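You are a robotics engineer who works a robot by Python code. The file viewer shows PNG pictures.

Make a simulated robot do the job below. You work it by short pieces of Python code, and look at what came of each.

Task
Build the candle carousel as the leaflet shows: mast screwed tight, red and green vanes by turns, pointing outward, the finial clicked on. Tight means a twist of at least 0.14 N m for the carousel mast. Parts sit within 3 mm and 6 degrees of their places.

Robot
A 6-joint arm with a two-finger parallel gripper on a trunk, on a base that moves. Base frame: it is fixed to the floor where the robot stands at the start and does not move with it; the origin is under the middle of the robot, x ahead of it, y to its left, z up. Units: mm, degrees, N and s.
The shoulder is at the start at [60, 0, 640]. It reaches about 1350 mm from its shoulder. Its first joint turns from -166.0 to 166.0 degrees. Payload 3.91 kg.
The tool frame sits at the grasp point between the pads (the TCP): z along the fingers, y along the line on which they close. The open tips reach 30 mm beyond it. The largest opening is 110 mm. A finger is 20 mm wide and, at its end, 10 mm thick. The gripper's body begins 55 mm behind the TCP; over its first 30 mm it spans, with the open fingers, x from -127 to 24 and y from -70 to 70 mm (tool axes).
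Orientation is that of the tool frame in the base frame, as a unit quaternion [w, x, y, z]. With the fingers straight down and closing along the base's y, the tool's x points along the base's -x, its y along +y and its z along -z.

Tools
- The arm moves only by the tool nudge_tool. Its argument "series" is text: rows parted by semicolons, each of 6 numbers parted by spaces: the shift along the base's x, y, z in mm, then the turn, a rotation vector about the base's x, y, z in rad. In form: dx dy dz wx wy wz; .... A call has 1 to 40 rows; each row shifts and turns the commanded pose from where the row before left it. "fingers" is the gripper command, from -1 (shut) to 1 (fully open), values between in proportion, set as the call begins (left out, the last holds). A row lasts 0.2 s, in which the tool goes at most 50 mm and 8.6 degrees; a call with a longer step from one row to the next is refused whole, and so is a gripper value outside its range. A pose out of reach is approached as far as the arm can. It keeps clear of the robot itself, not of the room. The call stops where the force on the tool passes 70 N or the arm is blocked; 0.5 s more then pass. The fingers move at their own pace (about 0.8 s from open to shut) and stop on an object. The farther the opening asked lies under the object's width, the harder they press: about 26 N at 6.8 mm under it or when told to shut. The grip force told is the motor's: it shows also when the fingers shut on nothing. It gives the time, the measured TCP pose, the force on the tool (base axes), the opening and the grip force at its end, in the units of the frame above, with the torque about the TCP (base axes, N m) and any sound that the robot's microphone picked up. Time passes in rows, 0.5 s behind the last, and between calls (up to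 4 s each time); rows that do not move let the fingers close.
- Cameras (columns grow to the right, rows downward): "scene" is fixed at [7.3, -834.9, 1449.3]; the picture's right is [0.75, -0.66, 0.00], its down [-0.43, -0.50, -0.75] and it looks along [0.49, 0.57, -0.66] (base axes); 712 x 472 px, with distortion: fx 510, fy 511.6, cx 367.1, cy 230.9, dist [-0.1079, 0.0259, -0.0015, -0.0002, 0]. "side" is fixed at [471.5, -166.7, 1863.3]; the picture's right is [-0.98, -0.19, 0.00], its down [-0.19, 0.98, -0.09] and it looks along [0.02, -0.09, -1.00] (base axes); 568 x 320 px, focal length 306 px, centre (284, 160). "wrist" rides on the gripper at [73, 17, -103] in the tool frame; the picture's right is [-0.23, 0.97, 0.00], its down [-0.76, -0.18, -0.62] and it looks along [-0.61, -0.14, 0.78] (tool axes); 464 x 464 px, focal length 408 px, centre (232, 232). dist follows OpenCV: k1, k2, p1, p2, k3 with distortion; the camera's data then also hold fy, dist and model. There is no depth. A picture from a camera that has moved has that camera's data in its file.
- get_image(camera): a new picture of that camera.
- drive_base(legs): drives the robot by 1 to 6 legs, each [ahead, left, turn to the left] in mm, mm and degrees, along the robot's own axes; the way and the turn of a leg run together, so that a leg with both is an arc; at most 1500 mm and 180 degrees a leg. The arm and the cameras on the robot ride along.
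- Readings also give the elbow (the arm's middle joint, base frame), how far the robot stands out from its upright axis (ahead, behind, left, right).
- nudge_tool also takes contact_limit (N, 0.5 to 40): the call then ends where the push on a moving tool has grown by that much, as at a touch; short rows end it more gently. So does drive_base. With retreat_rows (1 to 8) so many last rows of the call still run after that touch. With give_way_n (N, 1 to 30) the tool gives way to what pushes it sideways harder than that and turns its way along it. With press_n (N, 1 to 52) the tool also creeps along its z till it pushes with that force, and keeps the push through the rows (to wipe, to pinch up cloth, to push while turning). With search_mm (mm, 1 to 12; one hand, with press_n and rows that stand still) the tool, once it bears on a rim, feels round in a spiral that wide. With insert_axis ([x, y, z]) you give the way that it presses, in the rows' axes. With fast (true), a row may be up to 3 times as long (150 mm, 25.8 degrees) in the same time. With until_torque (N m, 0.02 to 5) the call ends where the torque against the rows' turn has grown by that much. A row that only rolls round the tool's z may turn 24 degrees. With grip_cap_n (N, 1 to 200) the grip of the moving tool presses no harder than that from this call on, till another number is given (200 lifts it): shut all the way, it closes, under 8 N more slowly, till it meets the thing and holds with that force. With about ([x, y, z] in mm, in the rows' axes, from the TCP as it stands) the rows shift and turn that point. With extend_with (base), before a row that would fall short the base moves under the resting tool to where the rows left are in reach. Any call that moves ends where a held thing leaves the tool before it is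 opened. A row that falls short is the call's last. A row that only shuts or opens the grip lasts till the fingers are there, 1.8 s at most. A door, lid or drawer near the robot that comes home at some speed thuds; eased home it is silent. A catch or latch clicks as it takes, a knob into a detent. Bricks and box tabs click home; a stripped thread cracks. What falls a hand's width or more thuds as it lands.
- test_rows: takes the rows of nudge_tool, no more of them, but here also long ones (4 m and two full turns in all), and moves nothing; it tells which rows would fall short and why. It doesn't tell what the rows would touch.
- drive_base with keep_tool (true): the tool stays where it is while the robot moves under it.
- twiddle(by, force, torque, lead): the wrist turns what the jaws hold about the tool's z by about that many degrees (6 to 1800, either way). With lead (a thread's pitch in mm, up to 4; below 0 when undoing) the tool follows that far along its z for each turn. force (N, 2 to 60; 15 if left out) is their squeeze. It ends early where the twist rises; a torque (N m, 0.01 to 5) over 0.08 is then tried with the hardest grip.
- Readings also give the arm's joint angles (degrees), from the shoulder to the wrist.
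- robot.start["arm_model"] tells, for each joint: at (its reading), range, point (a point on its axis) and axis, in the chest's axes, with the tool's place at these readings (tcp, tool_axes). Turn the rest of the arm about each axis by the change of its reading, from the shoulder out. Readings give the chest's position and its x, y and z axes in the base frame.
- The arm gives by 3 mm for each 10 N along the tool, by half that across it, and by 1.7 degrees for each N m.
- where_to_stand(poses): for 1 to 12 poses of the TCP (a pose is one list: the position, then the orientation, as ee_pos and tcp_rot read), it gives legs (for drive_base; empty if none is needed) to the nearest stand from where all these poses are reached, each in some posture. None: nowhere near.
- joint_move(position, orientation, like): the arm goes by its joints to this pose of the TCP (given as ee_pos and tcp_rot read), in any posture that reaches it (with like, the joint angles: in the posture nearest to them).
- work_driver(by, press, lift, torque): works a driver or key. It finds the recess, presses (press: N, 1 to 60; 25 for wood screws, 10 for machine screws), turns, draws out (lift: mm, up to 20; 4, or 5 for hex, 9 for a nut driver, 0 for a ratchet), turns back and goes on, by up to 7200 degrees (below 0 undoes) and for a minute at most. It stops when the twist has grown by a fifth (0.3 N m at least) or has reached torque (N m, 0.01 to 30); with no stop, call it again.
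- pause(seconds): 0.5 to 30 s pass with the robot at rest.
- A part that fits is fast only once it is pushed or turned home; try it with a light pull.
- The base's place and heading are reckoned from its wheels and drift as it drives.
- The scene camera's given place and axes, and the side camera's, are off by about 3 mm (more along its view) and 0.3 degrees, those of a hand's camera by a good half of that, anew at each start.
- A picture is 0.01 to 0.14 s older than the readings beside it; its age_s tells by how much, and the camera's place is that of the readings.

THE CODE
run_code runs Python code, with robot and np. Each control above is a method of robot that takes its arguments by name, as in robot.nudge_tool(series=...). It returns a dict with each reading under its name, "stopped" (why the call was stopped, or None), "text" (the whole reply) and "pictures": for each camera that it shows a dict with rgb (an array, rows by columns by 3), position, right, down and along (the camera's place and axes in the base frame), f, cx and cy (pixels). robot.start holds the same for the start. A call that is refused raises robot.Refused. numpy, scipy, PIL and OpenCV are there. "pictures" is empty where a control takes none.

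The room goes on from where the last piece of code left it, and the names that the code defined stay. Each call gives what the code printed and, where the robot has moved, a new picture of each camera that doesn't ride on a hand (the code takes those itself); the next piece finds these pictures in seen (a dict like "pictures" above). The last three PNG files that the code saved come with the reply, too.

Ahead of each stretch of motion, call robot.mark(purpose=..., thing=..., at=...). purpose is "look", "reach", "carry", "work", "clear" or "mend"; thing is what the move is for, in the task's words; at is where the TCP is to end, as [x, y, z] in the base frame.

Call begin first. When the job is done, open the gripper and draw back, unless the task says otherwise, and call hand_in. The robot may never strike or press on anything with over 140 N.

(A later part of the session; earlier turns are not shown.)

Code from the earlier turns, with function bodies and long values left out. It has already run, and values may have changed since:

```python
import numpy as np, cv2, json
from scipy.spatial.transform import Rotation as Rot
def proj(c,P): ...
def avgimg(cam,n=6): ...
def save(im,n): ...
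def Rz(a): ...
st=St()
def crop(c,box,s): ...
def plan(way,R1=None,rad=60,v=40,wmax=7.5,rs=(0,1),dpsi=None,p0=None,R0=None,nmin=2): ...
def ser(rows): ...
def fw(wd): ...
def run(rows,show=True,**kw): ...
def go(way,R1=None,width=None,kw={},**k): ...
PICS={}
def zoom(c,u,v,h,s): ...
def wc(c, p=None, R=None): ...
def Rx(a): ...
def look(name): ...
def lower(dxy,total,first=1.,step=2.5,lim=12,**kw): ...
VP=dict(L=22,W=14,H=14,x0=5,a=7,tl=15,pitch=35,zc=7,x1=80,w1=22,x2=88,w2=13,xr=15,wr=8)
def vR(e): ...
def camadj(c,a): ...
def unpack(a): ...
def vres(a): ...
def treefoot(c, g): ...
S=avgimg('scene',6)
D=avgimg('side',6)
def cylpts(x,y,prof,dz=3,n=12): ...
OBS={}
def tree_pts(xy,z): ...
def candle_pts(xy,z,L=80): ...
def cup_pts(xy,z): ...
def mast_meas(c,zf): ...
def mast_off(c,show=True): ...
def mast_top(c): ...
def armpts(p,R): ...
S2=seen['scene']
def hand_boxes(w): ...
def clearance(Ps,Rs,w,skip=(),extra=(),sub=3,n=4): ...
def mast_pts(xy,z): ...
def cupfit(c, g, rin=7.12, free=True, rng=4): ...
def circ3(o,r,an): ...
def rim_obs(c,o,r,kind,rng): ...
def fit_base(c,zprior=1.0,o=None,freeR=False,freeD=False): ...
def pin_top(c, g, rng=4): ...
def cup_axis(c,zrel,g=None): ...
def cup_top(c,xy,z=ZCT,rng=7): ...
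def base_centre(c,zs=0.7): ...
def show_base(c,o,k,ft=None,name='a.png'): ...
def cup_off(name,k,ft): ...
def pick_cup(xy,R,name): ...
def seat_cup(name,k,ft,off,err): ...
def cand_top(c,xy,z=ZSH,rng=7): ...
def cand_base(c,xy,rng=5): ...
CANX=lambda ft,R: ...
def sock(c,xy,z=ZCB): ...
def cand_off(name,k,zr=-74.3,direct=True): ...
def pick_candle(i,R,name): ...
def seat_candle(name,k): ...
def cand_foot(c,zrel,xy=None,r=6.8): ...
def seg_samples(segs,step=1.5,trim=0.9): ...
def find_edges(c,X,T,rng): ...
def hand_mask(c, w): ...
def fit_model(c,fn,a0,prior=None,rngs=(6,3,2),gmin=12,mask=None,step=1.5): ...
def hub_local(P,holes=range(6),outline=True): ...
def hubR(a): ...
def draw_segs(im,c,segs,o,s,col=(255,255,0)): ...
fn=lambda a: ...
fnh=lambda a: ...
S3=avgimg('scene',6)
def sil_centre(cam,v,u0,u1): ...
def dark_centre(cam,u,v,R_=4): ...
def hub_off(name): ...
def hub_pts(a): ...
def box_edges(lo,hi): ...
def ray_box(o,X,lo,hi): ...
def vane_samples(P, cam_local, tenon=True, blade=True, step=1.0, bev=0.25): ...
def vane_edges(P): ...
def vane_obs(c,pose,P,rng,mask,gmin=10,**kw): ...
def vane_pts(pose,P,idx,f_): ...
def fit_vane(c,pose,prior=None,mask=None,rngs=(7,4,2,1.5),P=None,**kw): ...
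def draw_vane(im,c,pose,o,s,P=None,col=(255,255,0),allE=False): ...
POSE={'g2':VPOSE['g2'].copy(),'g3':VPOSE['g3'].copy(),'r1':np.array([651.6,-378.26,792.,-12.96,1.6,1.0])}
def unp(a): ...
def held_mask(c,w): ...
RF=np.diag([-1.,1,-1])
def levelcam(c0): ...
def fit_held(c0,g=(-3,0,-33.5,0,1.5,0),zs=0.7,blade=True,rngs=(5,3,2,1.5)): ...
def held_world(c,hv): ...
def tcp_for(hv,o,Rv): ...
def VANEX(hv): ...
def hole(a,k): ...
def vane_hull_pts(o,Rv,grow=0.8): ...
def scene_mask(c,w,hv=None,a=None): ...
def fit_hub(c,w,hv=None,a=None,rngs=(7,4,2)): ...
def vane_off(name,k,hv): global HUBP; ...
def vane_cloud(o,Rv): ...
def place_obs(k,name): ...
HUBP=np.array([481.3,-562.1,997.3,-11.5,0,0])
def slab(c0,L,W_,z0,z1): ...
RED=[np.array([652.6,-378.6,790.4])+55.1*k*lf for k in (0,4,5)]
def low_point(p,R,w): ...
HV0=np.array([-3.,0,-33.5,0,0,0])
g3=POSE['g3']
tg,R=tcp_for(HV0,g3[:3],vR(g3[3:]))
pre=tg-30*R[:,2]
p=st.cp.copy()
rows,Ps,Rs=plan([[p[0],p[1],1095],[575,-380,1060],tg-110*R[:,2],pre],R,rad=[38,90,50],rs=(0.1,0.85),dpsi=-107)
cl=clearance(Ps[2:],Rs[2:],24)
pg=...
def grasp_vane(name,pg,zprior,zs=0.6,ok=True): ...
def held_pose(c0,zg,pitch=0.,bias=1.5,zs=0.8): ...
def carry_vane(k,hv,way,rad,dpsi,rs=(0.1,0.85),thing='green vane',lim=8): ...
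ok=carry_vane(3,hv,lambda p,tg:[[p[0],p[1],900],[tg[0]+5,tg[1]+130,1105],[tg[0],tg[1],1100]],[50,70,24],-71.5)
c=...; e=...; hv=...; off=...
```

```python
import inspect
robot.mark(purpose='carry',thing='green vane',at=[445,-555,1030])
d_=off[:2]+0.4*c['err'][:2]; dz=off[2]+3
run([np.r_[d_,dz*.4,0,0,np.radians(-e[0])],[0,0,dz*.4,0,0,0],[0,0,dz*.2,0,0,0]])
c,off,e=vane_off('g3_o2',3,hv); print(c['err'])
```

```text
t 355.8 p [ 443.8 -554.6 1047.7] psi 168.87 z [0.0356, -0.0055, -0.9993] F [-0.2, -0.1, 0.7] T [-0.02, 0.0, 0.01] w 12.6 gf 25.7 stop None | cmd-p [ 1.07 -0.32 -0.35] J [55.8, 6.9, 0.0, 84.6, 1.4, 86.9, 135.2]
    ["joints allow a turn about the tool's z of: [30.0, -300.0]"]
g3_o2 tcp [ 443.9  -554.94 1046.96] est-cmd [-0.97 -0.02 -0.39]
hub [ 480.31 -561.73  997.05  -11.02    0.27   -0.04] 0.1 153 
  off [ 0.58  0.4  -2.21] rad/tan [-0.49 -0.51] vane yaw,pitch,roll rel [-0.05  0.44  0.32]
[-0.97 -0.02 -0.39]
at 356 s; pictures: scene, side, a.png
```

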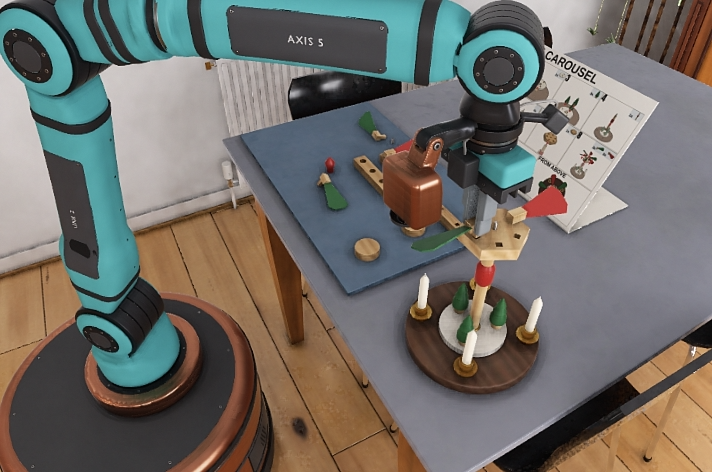

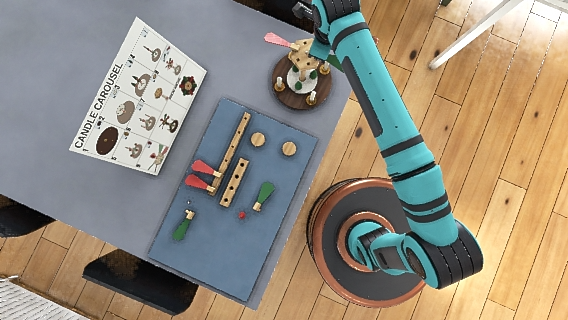

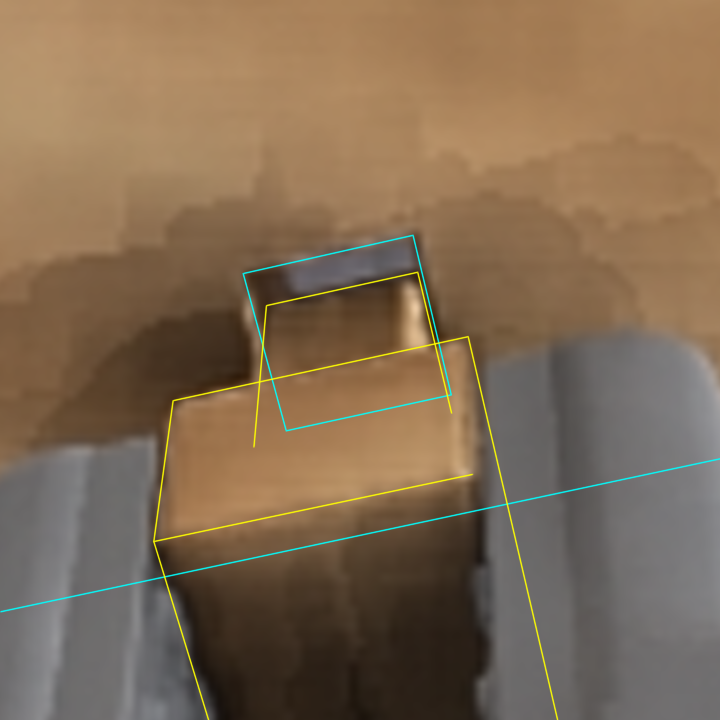

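```python
r=lower(off[:2]*.85+0.2*c['err'][:2], -off[2]+15.7+2.3, first=.3, step=2., lim=6)
c,off,e=vane_off('g3_in',3,hv); print(c['err'],'block above hub',-off[2]+VP['tl'])
```

```text
t 358.9 p [ 445.3 -555.  1030. ] psi 168.98 z [0.0356, -0.0054, -0.9993] F [0.0, -0.3, 2.9] T [0.01, -0.02, 0.0] w 12.6 gf 26.5 stop stopped in row 11: the force on the tool changed by as much as was asked; the commanded pose now lies on the row's line, as far along as the tool got | cmd-p [-0.13  0.42 -2.86] J [55.8, 6.9, 0.0, 86.4, 1.4, 85.1, 135.2]
    ["joints allow a turn about the tool's z of: [30.0, -300.0]", "stopped in row 11: the force on the tool changed by as much as was asked; the commanded pose now lies on the row's line, as far along as the tool got"]
g3_in tcp [ 444.43 -554.78 1029.56] est-cmd [-0.73 -0.2  -0.44]
hub [ 479.91 -561.36  997.41  -10.95    0.42   -1.56] 0.12 154 
  off [-0.31  0.49 14.75] rad/tan [ 0.4  -0.42] vane yaw,pitch,roll rel [-0.06 -1.09  0.66]
[-0.73 -0.2  -0.44] block above hub 0.980410072474875
at 359 s; pictures: scene, side, a.png
```

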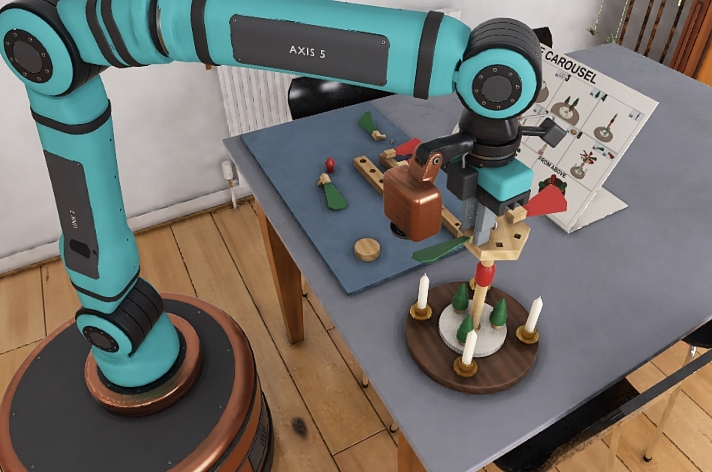

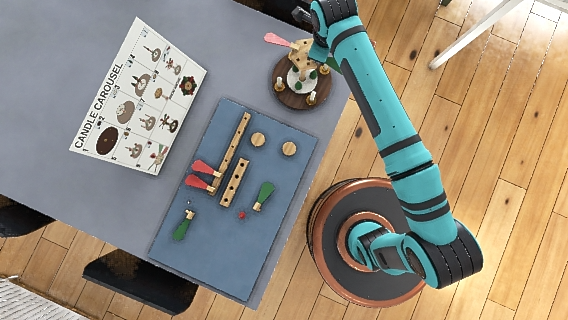

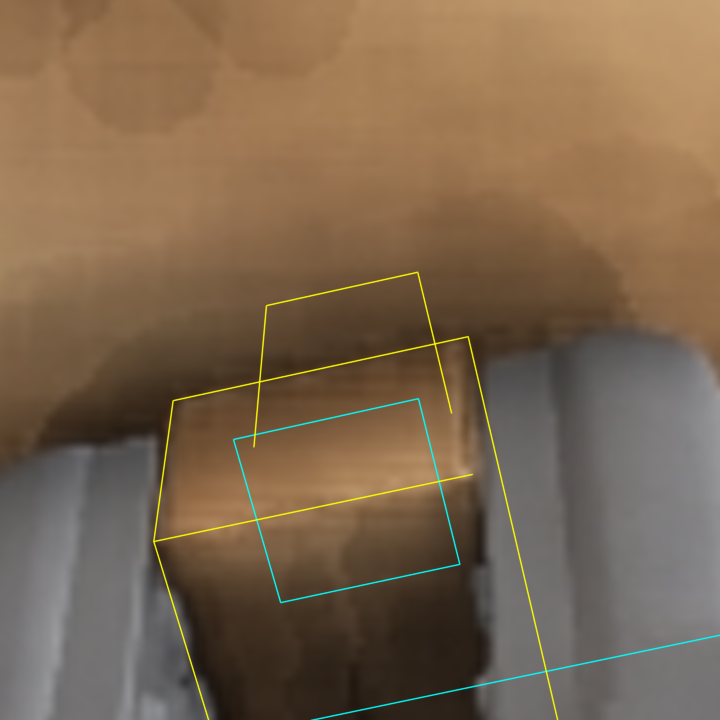

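```python
place_obs(3,'g3')
print(RED, list(OBS.keys()))
tg,R=tcp_for(HV0,np.array(RED[1][:3]),Rz(-12.7)); tg=tg+[0,0,30]
p=st.cp+[0,0,1]
way=[p+[0,0,75],np.r_[p[:2]+0.45*(tg[:2]-p[:2]),1100],tg+[0,0,70],tg]
rows,Ps,Rs=plan(way,R,rad=55,v=44,dpsi=178.5,rs=(0.1,0.88),p0=p)
print(len(rows),clearance(Ps[3:],Rs[3:],24)); print(robot.test_rows(series=ser(rows))['text'])
print(Ps[:6])
```

```text
[array([ 652.6, -378.6,  790.4]), array([ 701.05, -163.59,  790.4 ]), array([ 713.17, -109.84,  790.4 ])] ['treeA', 'treeB', 'treeC', 'mast', 'cupfar', 'cupleft', 'cupright', 'cupnear', 'candfar', 'candleft', 'candright', 'candnear', 'hub', 'v0', 'finial', 'crack', 'vrack', 'stand', 'mastpin', 'r2', 'r3', 'g2', 'v3']
31 [('r2', (20.6, 5, 28)), ('r3', (33.0, 4, 28)), ('vrack', (33.5, 5, 28)), ('crack', (52.2, 4, 28))]
every row is in reach
[[ 445.17 -554.58 1031.  ]
 [ 445.17 -554.58 1042.2 ]
 [ 446.56 -552.47 1071.92]
 [ 460.96 -530.76 1100.88]
 [ 478.52 -504.28 1104.28]
 [ 489.97 -487.02 1103.69]]
at 359 s; pictures: scene, side
```

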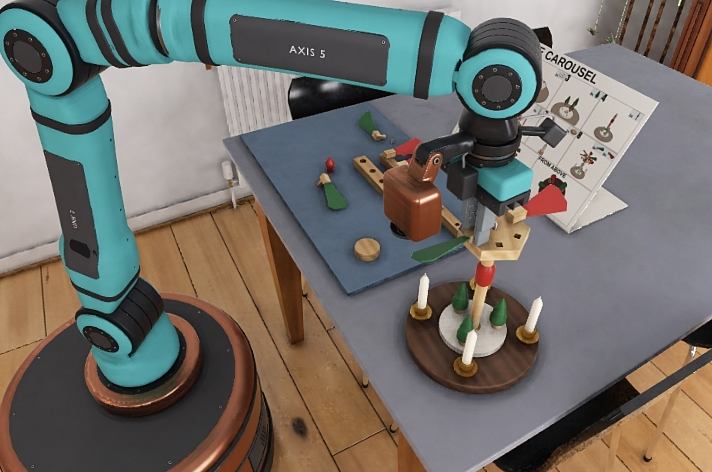

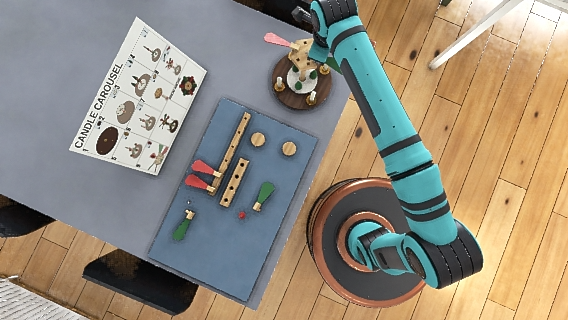

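```python
robot.mark(purpose='clear',thing='green vane',at=(p+[0,0,60]).round().tolist())
run([[0,0,1,0,0,0]],fingers=fw(24))
c=look('g3_rel')
robot.mark(purpose='reach',thing='red vane',at=(tg-[0,0,30]).round().tolist())
run(rows)
c=look('r2_pre'); print(c['err'])
pg=np.r_[RED[1],-12.7,1.7,0]
im=crop(c,(0,0,464,464),2); draw_vane(im,c,pg,(0,0),2); save(im,'a.png')
```

```text
t 359.5 p [ 445.1 -554.6 1031.4] psi 169.09 z [0.0315, -0.007, -0.9995] F [0.1, 0.2, 0.1] T [-0.03, -0.01, 0.0] w 23.9 gf 0.0 stop None | cmd-p [ 0.07  0.02 -0.4 ] J [55.8, 7.0, 0.0, 86.2, 1.4, 85.3, 135.2]
    ["joints allow a turn about the tool's z of: [30.0, -300.0]"]
g3_rel tcp [ 444.58 -554.7  1030.79] est-cmd [-0.59 -0.12 -0.21]
t 366.2 p [ 705.3 -164.5  854.4] psi -12.86 z [0.0022, 0.0018, -1.0] F [1.3, -0.2, -0.4] T [-0.01, -0.03, 0.01] w 23.9 gf 0.1 stop None | cmd-p [-1.32  0.25 -0.5 ] J [14.3, 8.7, 0.0, 102.6, 0.3, 68.4, -1.5]
    ["joints allow a turn about the tool's z of: [170.0, -170.0]"]
r2_pre tcp [ 705.48 -163.37  854.29] est-cmd [1.5  0.89 0.39]
[1.5  0.89 0.39]
at 366 s; pictures: scene, side, a.png
```

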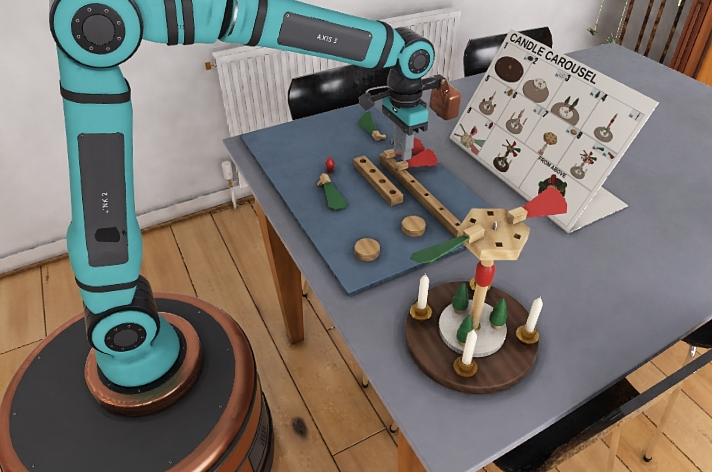

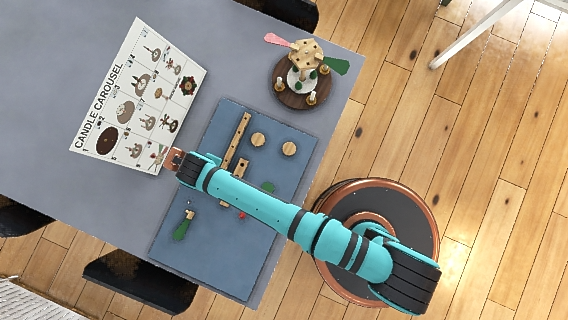

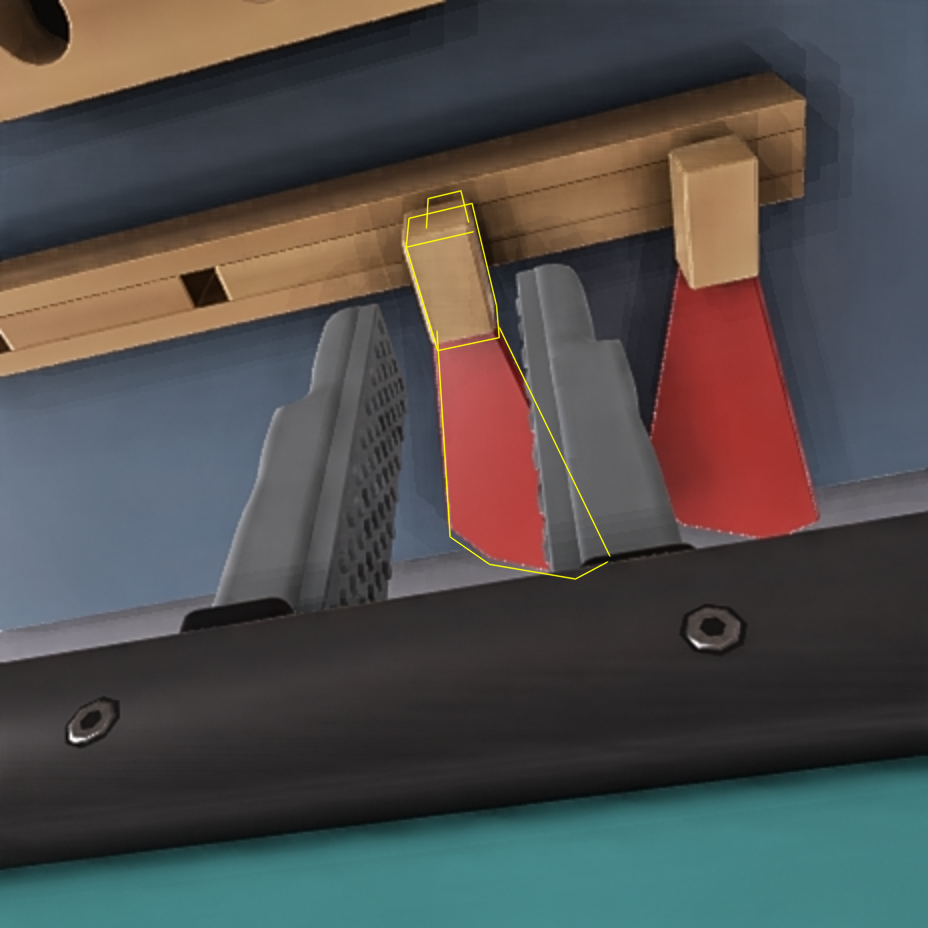

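```python
rel=grasp_vane('r2',pg,790.6); print(rel)
if rel is not None:
    hv=held_pose(PICS['r2_g'],rel[2],pitch=0.); print(hv)
```

```text
[ 699.86 -163.85  789.74  -12.39    0.76    1.43] {'res': 0.12, 'n': 113, 'sd': array([0.24, 0.12, 0.55, 0.26, 0.51, 0.43])}
t 367.6 p [ 703.5 -163.8  823.5] psi -12.40 z [0.0044, 0.0035, -1.0] F [-0.4, 0.0, -0.3] T [0.03, 0.0, -0.01] w 23.9 gf 0.2 stop None | cmd-p [-1.31 -1.05 -0.41] J [14.4, 9.4, 0.0, 105.1, 0.3, 65.2, -2.0]
    ["joints allow a turn about the tool's z of: [170.0, -170.0]"]
r2_at tcp [ 703.36 -163.44  823.21] est-cmd [1.17 1.41 0.12]
[ 700.03 -163.93  789.72  -12.36    2.52    1.09] {'res': 0.15, 'n': 97, 'sd': array([0.24, 0.12, 0.42, 0.26, 0.35, 0.46])}
vane in hand frame [ -3.19  -1.35 -33.47] [0.07 2.59 0.81]
t 369.8 p [ 703.1 -166.3  826.5] psi -12.52 z [0.0044, 0.0035, -1.0] F [2.5, -1.1, 3.3] T [-0.08, -0.07, 0.02] w 12.9 gf 25.9 stop None | cmd-p [-1.18  0.26 -3.42] J [14.6, 9.4, 0.0, 105.0, 0.3, 65.2, -2.3]
    ['mean force: [0.14, 0.62, 0.87]', "joints allow a turn about the tool's z of: [170.0, -170.0]"]
r2_g tcp [ 703.02 -166.58  825.09] est-cmd [ 1.1  -0.54  2.01]
[ -3.19  -0.14 -33.47]
free z -36.3 used [ -2.91  -0.2  -35.29  -0.04   1.65   0.28] 0.3 81
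[ -2.91  -0.2  -35.29   0.     1.65   0.  ]
at 370 s; pictures: scene, side, a.png, b.png
```

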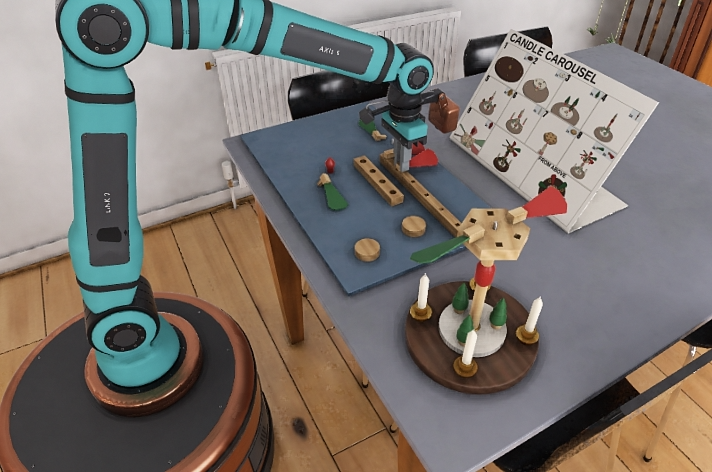

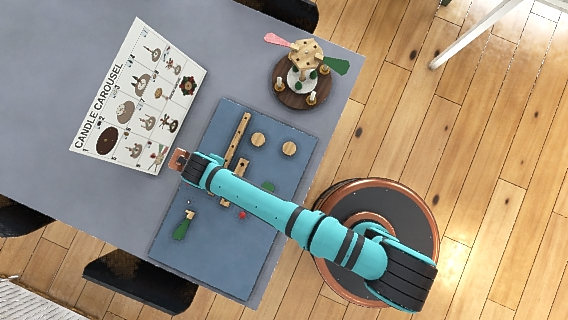

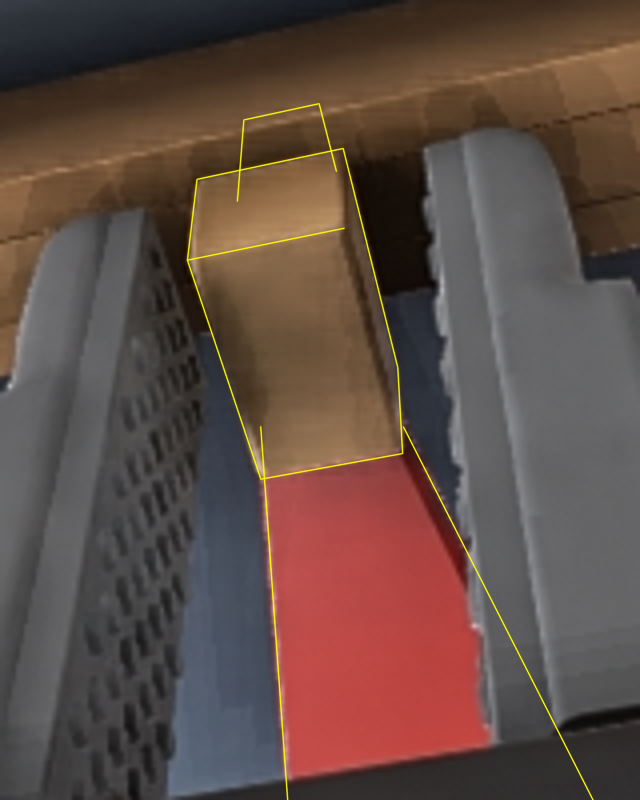

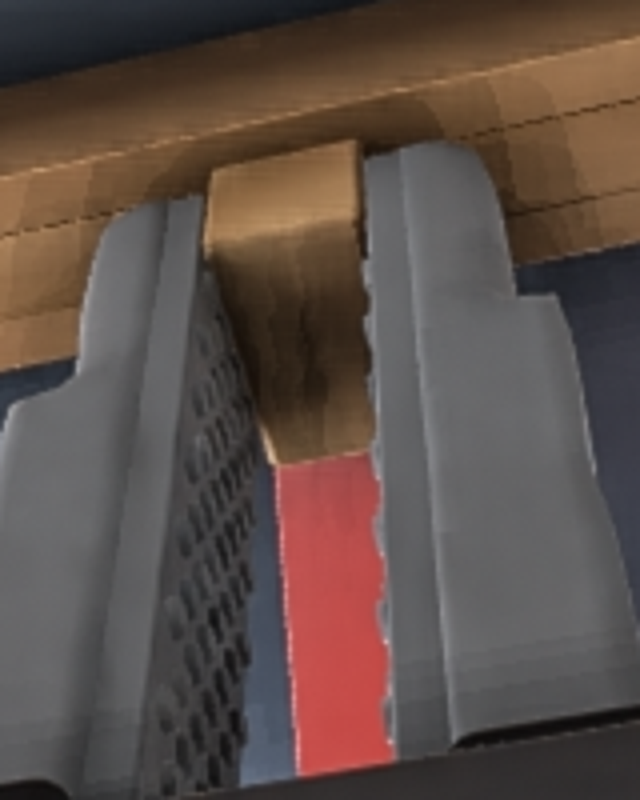

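```python
hv[2]=-35.6; hv[4]=1.0
OBS.pop('r2',None)
ok=carry_vane(2,hv,lambda p,tg:[p+[0,0,85],np.r_[p[:2]+0.55*(tg[:2]-p[:2]),1105],tg+[0,0,45]],rad=45,dpsi=121.5,thing='red vane')
if ok:
    c=look('r2_h'); hv2=held_pose(PICS['r2_h'],-35.6,pitch=1.0); print(hv2)
    c,off,e=vane_off('r2_o',2,hv); print(c['err'])
```

```text
24 [('hub', (13.0, 11, 22)), ('vrack', (17.0, 11, 0)), ('v3', (17.1, 11, 22)), ('mast', (25.6, 11, 22))]
every row is in reach
t 375.5 p [ 467.8 -529.6 1062.4] psi 108.97 z [-0.0077, 0.0202, -0.9998] F [-0.2, 0.6, -0.5] T [-0.02, -0.05, -0.01] w 12.9 gf 25.9 stop None | cmd-p [ 0.81  0.35 -0.61] J [52.6, 7.2, 0.0, 82.6, 0.4, 91.2, -161.6]
    ["joints allow a turn about the tool's z of: [330.0, -10.0]"]
r2_h tcp [ 467.48 -529.4  1062.06] est-cmd [-1.14 -0.14  0.27]
free z -33.07 used [ -3.43   0.07 -33.98   0.03   2.09   0.56] 0.24 89
[ -3.43   0.07 -33.98   0.     2.09   0.  ]
r2_o tcp [ 467.48 -529.4  1062.06] est-cmd [-1.14 -0.14  0.27]
hub [ 480.84 -561.54  997.15  -11.8     0.21   -0.51] 0.13 93 
  off [  2.62  -0.04 -13.5 ] rad/tan [-0.86 -2.48] vane yaw,pitch,roll rel [ 0.81 -0.17  0.61]
[-1.14 -0.14  0.27]
at 376 s; pictures: scene, side, a.png
```

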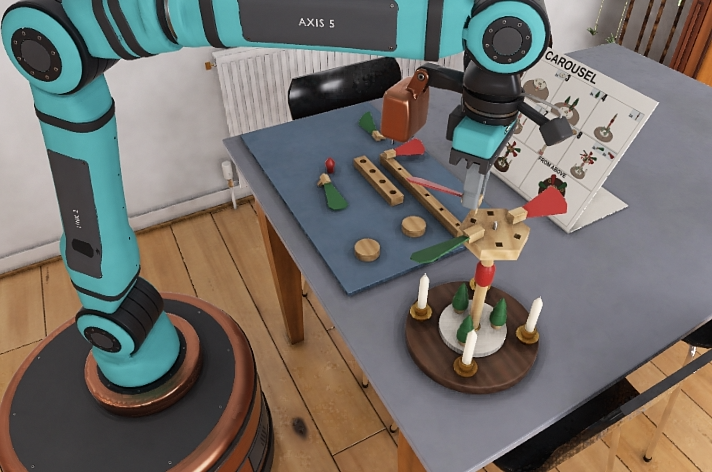

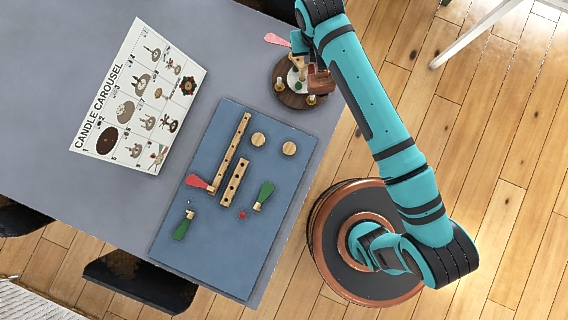

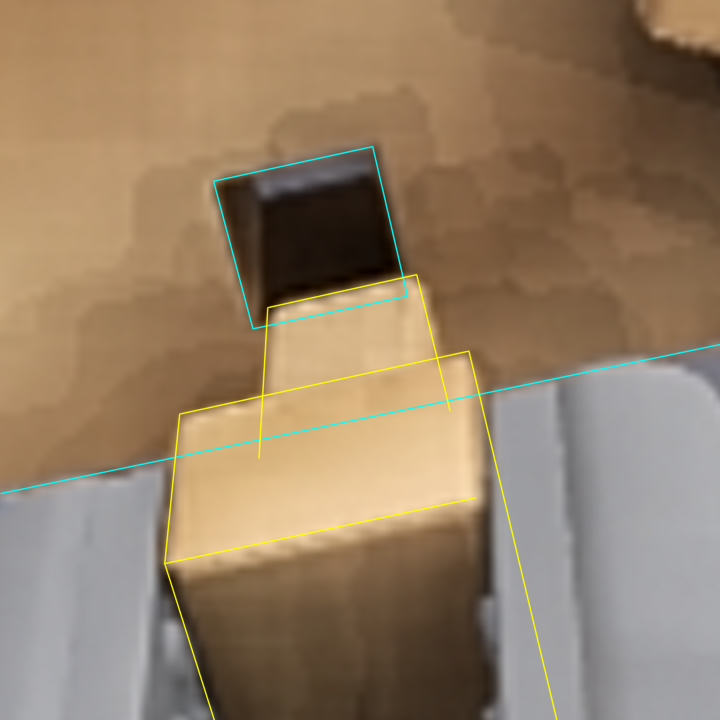

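```python
def held_fix(c0,z,pitch=1.):
    lc=levelcam(c0); mk=held_mask(c0,13.2); g=(-3,-0.25,z,0,pitch,0)
    pri=lambda a:np.array([(a[1]+0.25)/0.3*.3,(a[2]-z)*30,a[3]/0.15*.3,a[5]/0.3*.3])
    a,i=fit_vane(lc,g,prior=pri,mask=mk,blade=False,rngs=(5,3,2,1.5)); print(a,i['res'],i['n']); a[3]=0;a[5]=0
    return a
for z in (-33,-34,-35,-36): held_fix(PICS['r2_h'],z)
hv=held_fix(PICS['r2_h'],-34.8)
c,off,e=vane_off('r2_o',2,hv)
```

```text
[ -3.9    0.23 -33.     0.02   1.98   0.36] 0.28 89
[ -3.43   0.07 -34.     0.04   2.04   0.55] 0.23 88
[ -2.92  -0.1  -35.     0.05   2.08   0.71] 0.23 88
[ -2.42  -0.26 -36.     0.06   2.23   0.87] 0.25 88
[ -3.02  -0.06 -34.8    0.05   2.07   0.67] 0.21 88
r2_o tcp [ 467.48 -529.4  1062.06] est-cmd [-1.14 -0.14  0.27]
hub [ 480.84 -561.54  997.15  -11.8     0.21   -0.51] 0.13 93 
  off [  2.61   0.41 -14.3 ] rad/tan [-0.43 -2.61] vane yaw,pitch,roll rel [0.82 0.91 0.6 ]
at 376 s; pictures: a.png
```

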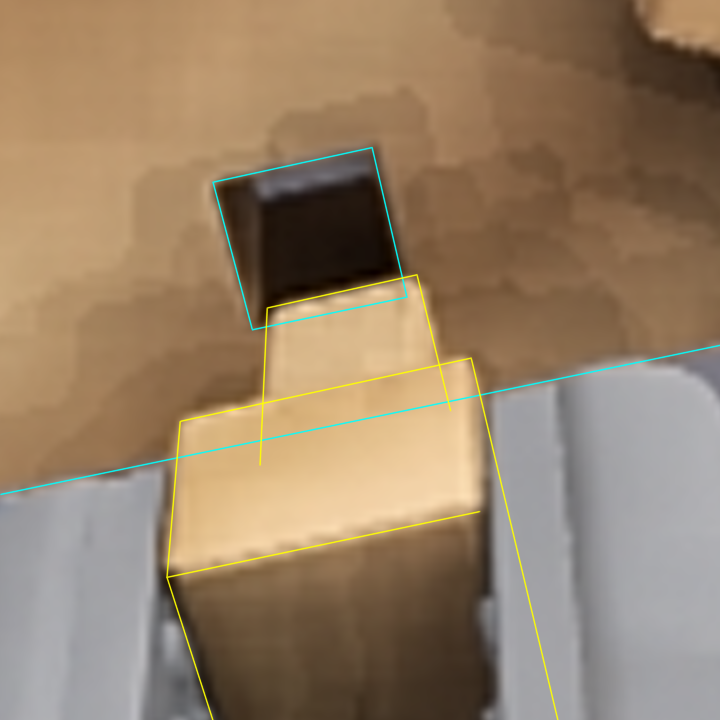

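```python
def approach(name,k,hv,c,off,e):
    d_=off[:2]+0.4*c['err'][:2]; dz=off[2]+3
    w=Rz(HUBP[3]+60*k)@np.radians([0,-e[1] if abs(e[1])>0.7 else 0,-e[0]])
    R1=Rot.from_rotvec(w).as_matrix()@st.cR
    arm=st.cR@RF@(hv[:3]+vR(hv[3:])@[0,0,-VP['tl']]); d_=d_-(Rot.from_rotvec(w).as_matrix()@arm-arm)[:2]
    run([np.r_[d_,dz*.4,w],[0,0,dz*.4,0,0,0],[0,0,dz*.2,0,0,0]])
    c,off,e=vane_off(name,k,hv); print(c['err']); return c,off,e
c,off,e=approach('r2_o2',2,hv,c,off,e)
```

```text
t 376.7 p [ 471.2 -528.6 1050.5] psi 108.39 z [-0.0103, 0.037, -0.9993] F [0.3, 0.3, -0.1] T [0.01, 0.0, 0.01] w 12.9 gf 25.9 stop None | cmd-p [-0.15 -1.05 -0.02] J [52.4, 7.6, 0.0, 83.3, 0.8, 90.8, -160.9]
    ["joints allow a turn about the tool's z of: [330.0, -10.0]"]
r2_o2 tcp [ 471.29 -528.73 1049.92] est-cmd [ 0.24  0.93 -0.56]
hub [ 480.83 -561.07  995.99  -11.63    0.21   -0.34] 0.18 91 
  off [-1.13 -0.61 -3.27] rad/tan [-0.22  1.26] vane yaw,pitch,roll rel [0.14 0.06 0.33]
[ 0.24  0.93 -0.56]
at 377 s; pictures: scene, side, a.png
```

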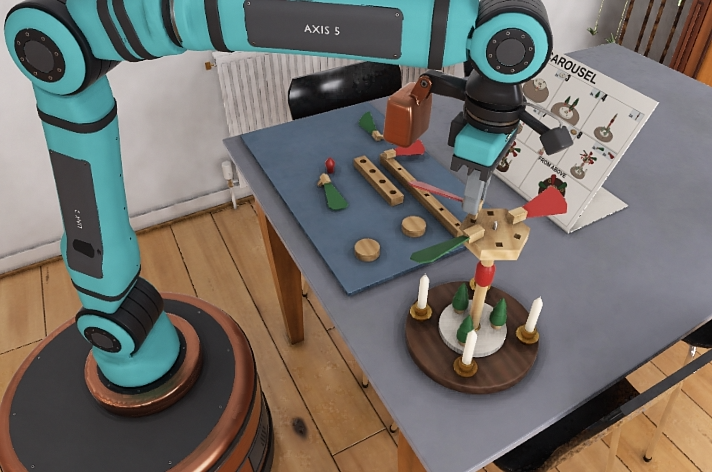

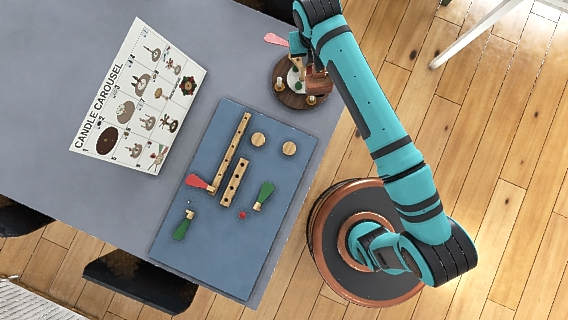

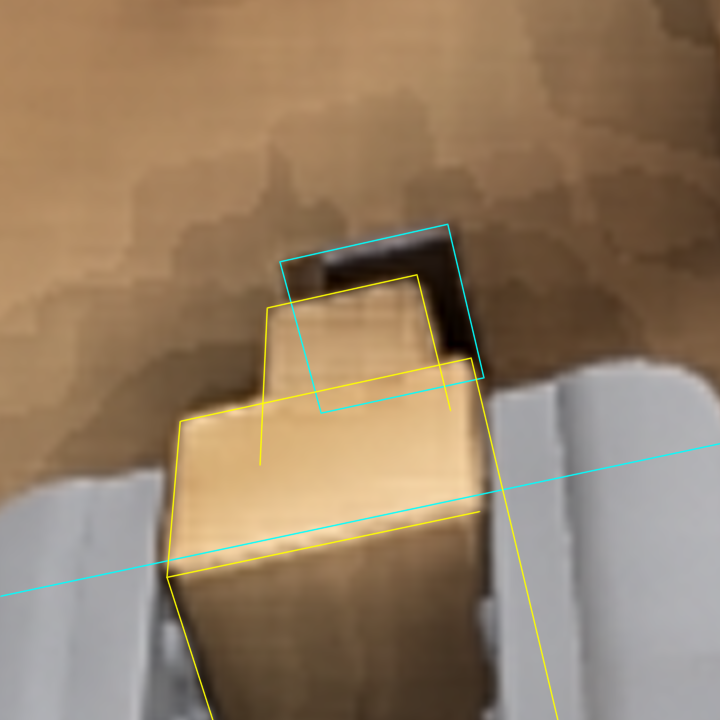

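```python
run([np.r_[off[:2]*.95+0.2*c['err'][:2],-1.0,0,0,0]])
c,off,e=vane_off('r2_o3',2,hv); print(c['err'])
if np.abs((off@Rz(HUBP[3]+120))[:2]).max()<0.65:
    r=lower(off[:2]*.8, -off[2]+15.7+2.3, first=.3, step=2., lim=6)
    c,off,e=vane_off('r2_in',2,hv); print(c['err'],'block above hub',-off[2]+VP['tl'])
```

```text
t 377.2 p [ 470.5 -528.6 1049.9] psi 108.39 z [-0.0103, 0.037, -0.9993] F [0.5, -0.2, 0.6] T [-0.02, 0.0, 0.03] w 12.9 gf 26.0 stop None | cmd-p [-0.47 -1.44 -0.42] J [52.5, 7.6, 0.0, 83.4, 0.8, 90.7, -161.0]
    ["joints allow a turn about the tool's z of: [330.0, -10.0]"]
r2_o3 tcp [ 469.72 -529.11 1049.78] est-cmd [-0.31  0.93  0.3 ]
hub [ 479.81 -561.39  996.58  -11.63    0.23   -0.35] 0.22 90 
  off [-0.56 -0.54 -2.53] rad/tan [-0.34  0.7 ] vane yaw,pitch,roll rel [0.1  0.06 0.36]
[-0.31  0.93  0.3 ]
at 377 s; pictures: scene, side, a.png
```

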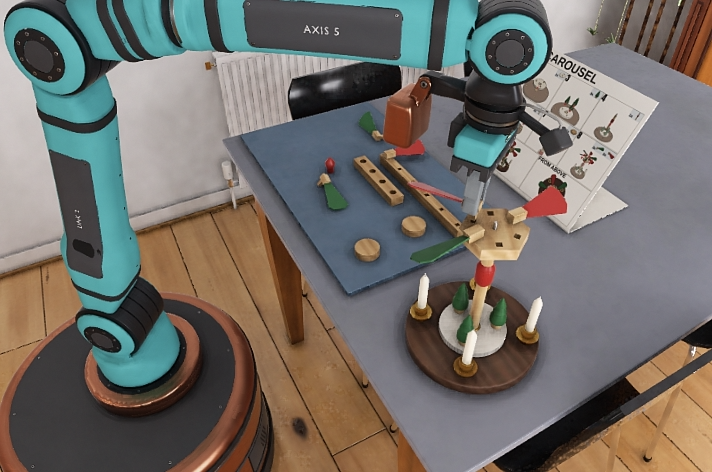

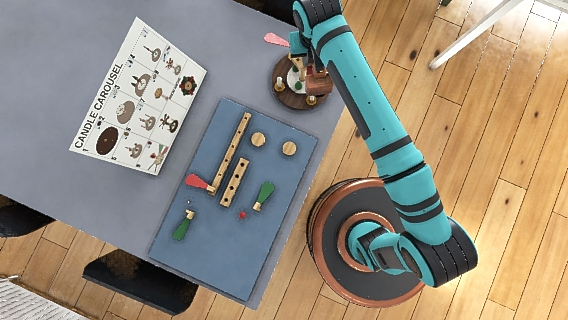

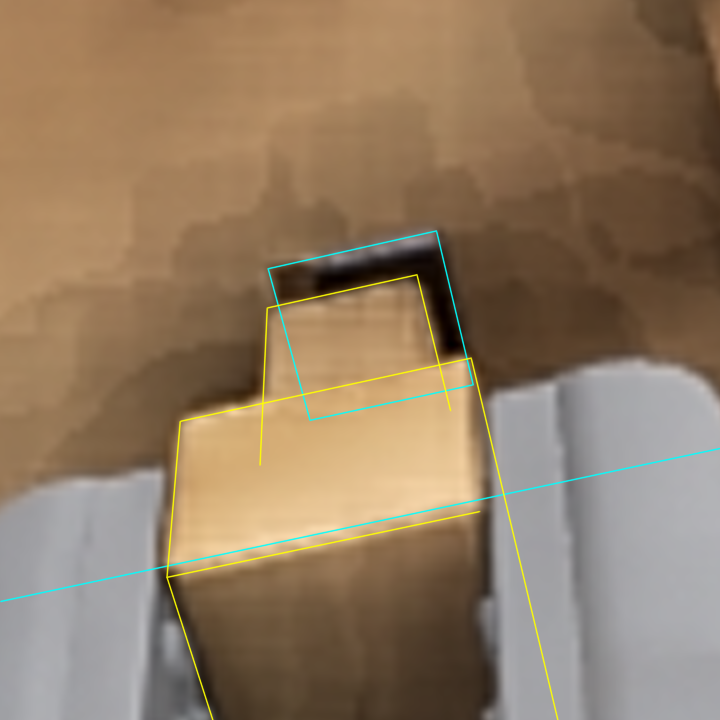

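```python
r=lower(off[:2]*.85+0.1*c['err'][:2], -off[2]+15.7+2.3, first=.3, step=2., lim=6)
c,off,e=vane_off('r2_in',2,hv); print(c['err'],'block above hub',-off[2]+VP['tl'])
```

```text
t 379.9 p [ 469.3 -529.3 1031.4] psi 108.55 z [-0.0099, 0.0342, -0.9994] F [-0.6, 0.8, 5.1] T [-0.07, 0.02, -0.01] w 12.9 gf 25.9 stop None | cmd-p [ 0.22 -1.11 -2.44] J [52.6, 7.5, 0.0, 85.5, 0.8, 88.7, -161.1]
    ["joints allow a turn about the tool's z of: [330.0, -10.0]"]
r2_in tcp [ 469.32 -529.09 1030.99] est-cmd [-0.2   1.32  2.03]
hub [ 481.14 -561.03  996.95   -9.61   -0.6    -0.24] 0.16 82 
  off [ 0.12 -0.46 16.22] rad/tan [-0.47  0.05] vane yaw,pitch,roll rel [-1.87 -0.56  0.05]
[-0.2   1.32  2.03] block above hub -0.48493384667873585
at 380 s; pictures: scene, side, a.png
```

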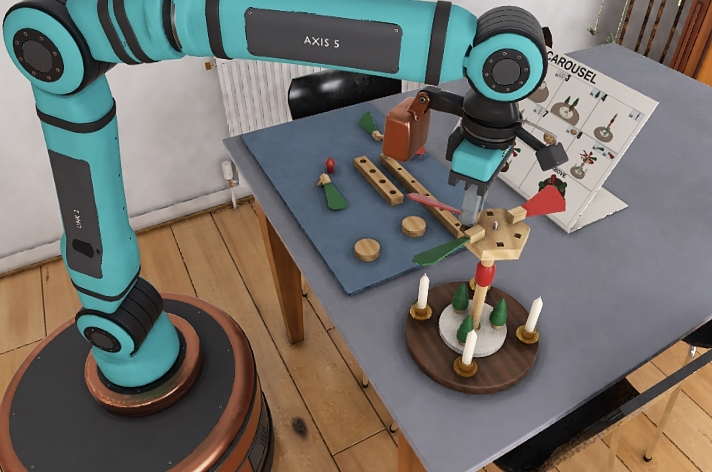

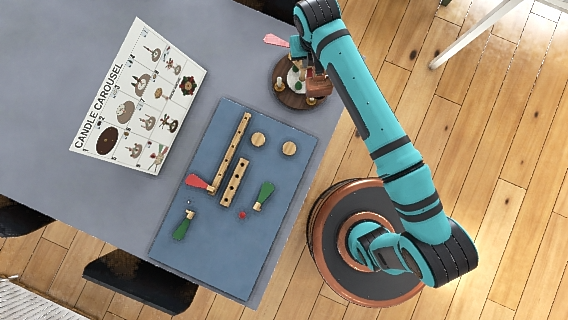

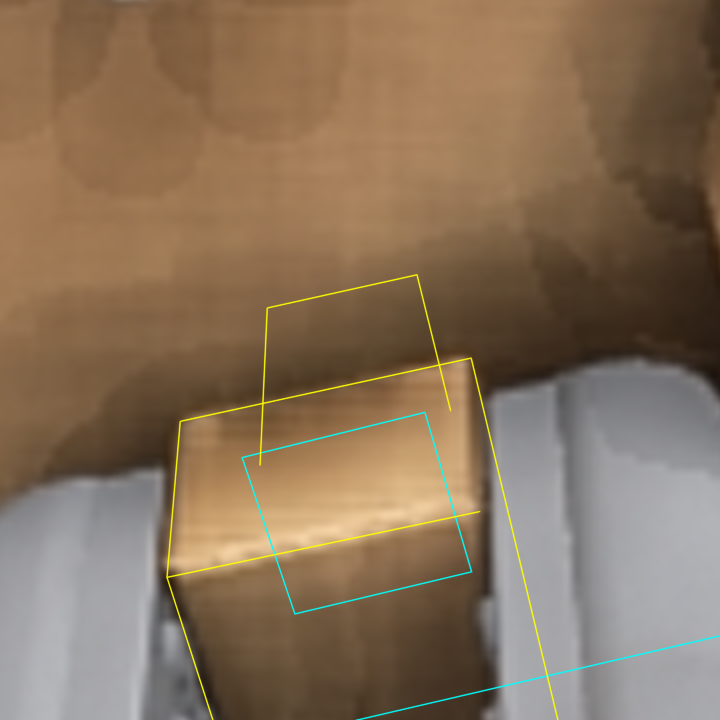

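```python
place_obs(2,'r2')
print(list(PICS.keys())); print(POSE)
ims=[]
for n in ['mast_pre','mast_at','mast_g']:
    c=wc(PICS[n]); ims.append(crop(c,(0,0,464,464),1))
from PIL import Image
def arr(i): return np.array(i) if not isinstance(i,np.ndarray) else i
save(np.hstack([arr(i) for i in ims]),'a.png')
```

```text
['start', 'disc_pre', 'disc_at', 'disc_touch', 'disc_over', 'disc_near', 'disc_down', 'disc_left', 'tree3_pre', 'tree3_at', 'tree3_b', 'tree3_g', 'tree3_o', 'tree3_n', 'tree3_d', 'tree3_e', 'tree2_pre', 'tree2_at', 'tree2_g', 'tree2_o', 'tree2_e', 'tree1_pre', 'tree1_at', 'tree1_g', 'tree1_o', 'tree1_n', 'tree1_e', 'tree1_f', 'mast_pre', 'mast_at', 'mast_b', 'mast_g', 'mast_o', 'mast_n', 'mast_d', 'mast_t1', 'mast_t2', 'mast_t3', 'cup4_pre', 'cup4_at', 'cup4_g', 'cup4_o', 'cup4_n', 'cup4_d', 'cup4_e', 'cup3_pre', 'cup3_at', 'cup3_g', 'cup3_o', 'cup3_n', 'cup3_d', 'cup2_pre', 'cup2_at', 'cup2_g', 'cup2_o', 'cup2_n', 'cup2_d', 'cup1_pre', 'cup1_at', 'cup1_g', 'cup1_o', 'cup1_n', 'cup1_d', 'cand4_pre', 'cand4_at', 'cand4_g', 'cand4_l', 'cand4_o', 'cand4_n', 'cand4_d', 'cand3_pre', 'cand3_at', 'cand3_g', 'cand3_o', 'cand3_n', 'cand3_d', 'cand2_pre', 'cand2_at', 'cand2_g', 'cand2_o', 'cand2_n', 'cand2_d', 'cand1_pre', 'cand1_at', 'cand1_g', 'cand1_o', 'cand1_n', 'cand1_d', 'hub_pre', 'hub_at', 'hub_g', 'hub_s1', 'hub_s2', 'hub_s3', 'hub_d', 'hub_left', 'r1_pre', 'r1_at', 'r1_g', 'r1_l', 'r1_o', 'r1_n', 'r1_d', 'g3_pre', 'g3_at', 'g3_g', 'g3_o0', 'g3_o', 'g3_o2', 'g3_in', 'g3_rel', 'r2_pre', 'r2_at', 'r2_g', 'r2_h', 'r2_o', 'r2_o2', 'r2_o3', 'r2_in']
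{'g2': array([ 547.7 ,  -76.14,  782.48, -108.15,    9.93,  -37.56]), 'g3': array([ 501.36, -243.62,  783.55, -120.27,    4.14,  -28.67]), 'r1': array([ 653.33, -378.71,  789.32,  -12.25,    1.1 ,    1.35])}
at 380 s; pictures: a.png
```

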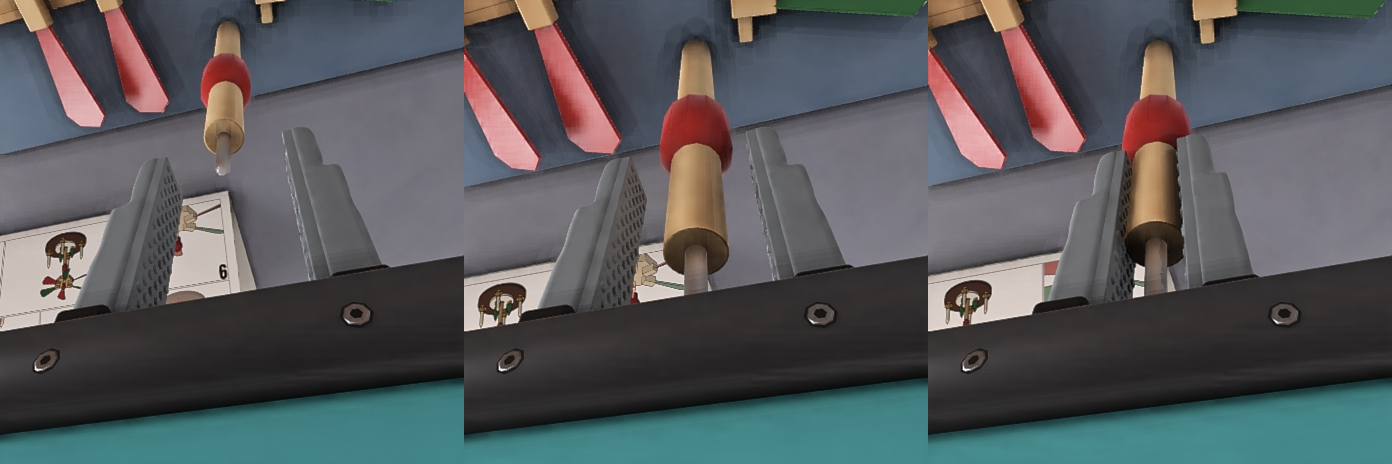

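```python
P0=np.array([769,-6.5,786.])
for n,c0 in PICS.items():
    try:
        c=wc(c0); d=(P0-c['position'])@c['along']; u,v=proj(c,P0)[0]
        if d>0 and -20<u<480 and -20<v<300: print(n,round(d),round(u),round(v))
    except Exception as ex: print(n,ex)
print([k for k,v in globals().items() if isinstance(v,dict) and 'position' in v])
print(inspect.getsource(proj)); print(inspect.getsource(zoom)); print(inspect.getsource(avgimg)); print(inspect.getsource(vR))
```

```text
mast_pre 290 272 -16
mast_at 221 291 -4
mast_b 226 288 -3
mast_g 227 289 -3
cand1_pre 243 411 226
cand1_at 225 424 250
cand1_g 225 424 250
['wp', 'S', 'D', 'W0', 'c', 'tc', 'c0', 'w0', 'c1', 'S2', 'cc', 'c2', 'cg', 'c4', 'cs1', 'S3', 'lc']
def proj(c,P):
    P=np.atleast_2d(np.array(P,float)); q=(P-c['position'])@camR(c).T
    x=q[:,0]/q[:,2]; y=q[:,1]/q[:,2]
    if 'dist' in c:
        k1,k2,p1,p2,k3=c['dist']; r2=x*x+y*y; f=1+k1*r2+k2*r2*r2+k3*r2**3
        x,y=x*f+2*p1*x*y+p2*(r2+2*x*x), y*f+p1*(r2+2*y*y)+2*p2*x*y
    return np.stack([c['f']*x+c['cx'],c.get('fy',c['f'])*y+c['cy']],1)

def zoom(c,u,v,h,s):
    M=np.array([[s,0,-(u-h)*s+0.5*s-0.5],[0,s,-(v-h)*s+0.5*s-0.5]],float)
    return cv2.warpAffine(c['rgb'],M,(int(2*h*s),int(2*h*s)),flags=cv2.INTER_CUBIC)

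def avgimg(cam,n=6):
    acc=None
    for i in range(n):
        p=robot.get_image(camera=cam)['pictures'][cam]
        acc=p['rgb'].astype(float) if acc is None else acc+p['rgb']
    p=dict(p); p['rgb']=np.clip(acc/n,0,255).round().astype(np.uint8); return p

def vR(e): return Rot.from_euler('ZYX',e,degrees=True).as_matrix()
at 380 s; pictures: none, as the robot has not moved
```

```python
pg=np.array([769,-6.5,784,75,10,-37.])
def ov(c,pose,h,s,cen=None):
    u,v=proj(c,pose[:3]+vR(pose[3:])@[35,0,0] if cen is None else cen)[0]; im=zoom(c,u,v,h,s); draw_vane(im,c,pose,(u-h,v-h),s); return im
Ssc=avgimg('scene'); Ssd=avgimg('side')
save(np.hstack([ov(wc(PICS['cand1_pre']),pg,100,3),ov(wc(PICS['mast_g']),pg,100,3)]),'a.png')
save(np.hstack([ov(Ssc,pg,30,10),ov(Ssd,pg,30,10)]),'b.png')
print({k:(v['position'] if isinstance(v,dict) else 0) for k,v in [('S',S),('S2',S2),('S3',S3),('D',D)]})
```

```text
{'S': array([   7.3, -834.9, 1449.3]), 'S2': array([   7.3, -834.9, 1449.3]), 'S3': array([   7.3, -834.9, 1449.3]), 'D': array([ 471.5, -166.7, 1863.3])}
at 380 s; pictures: a.png, b.png
```

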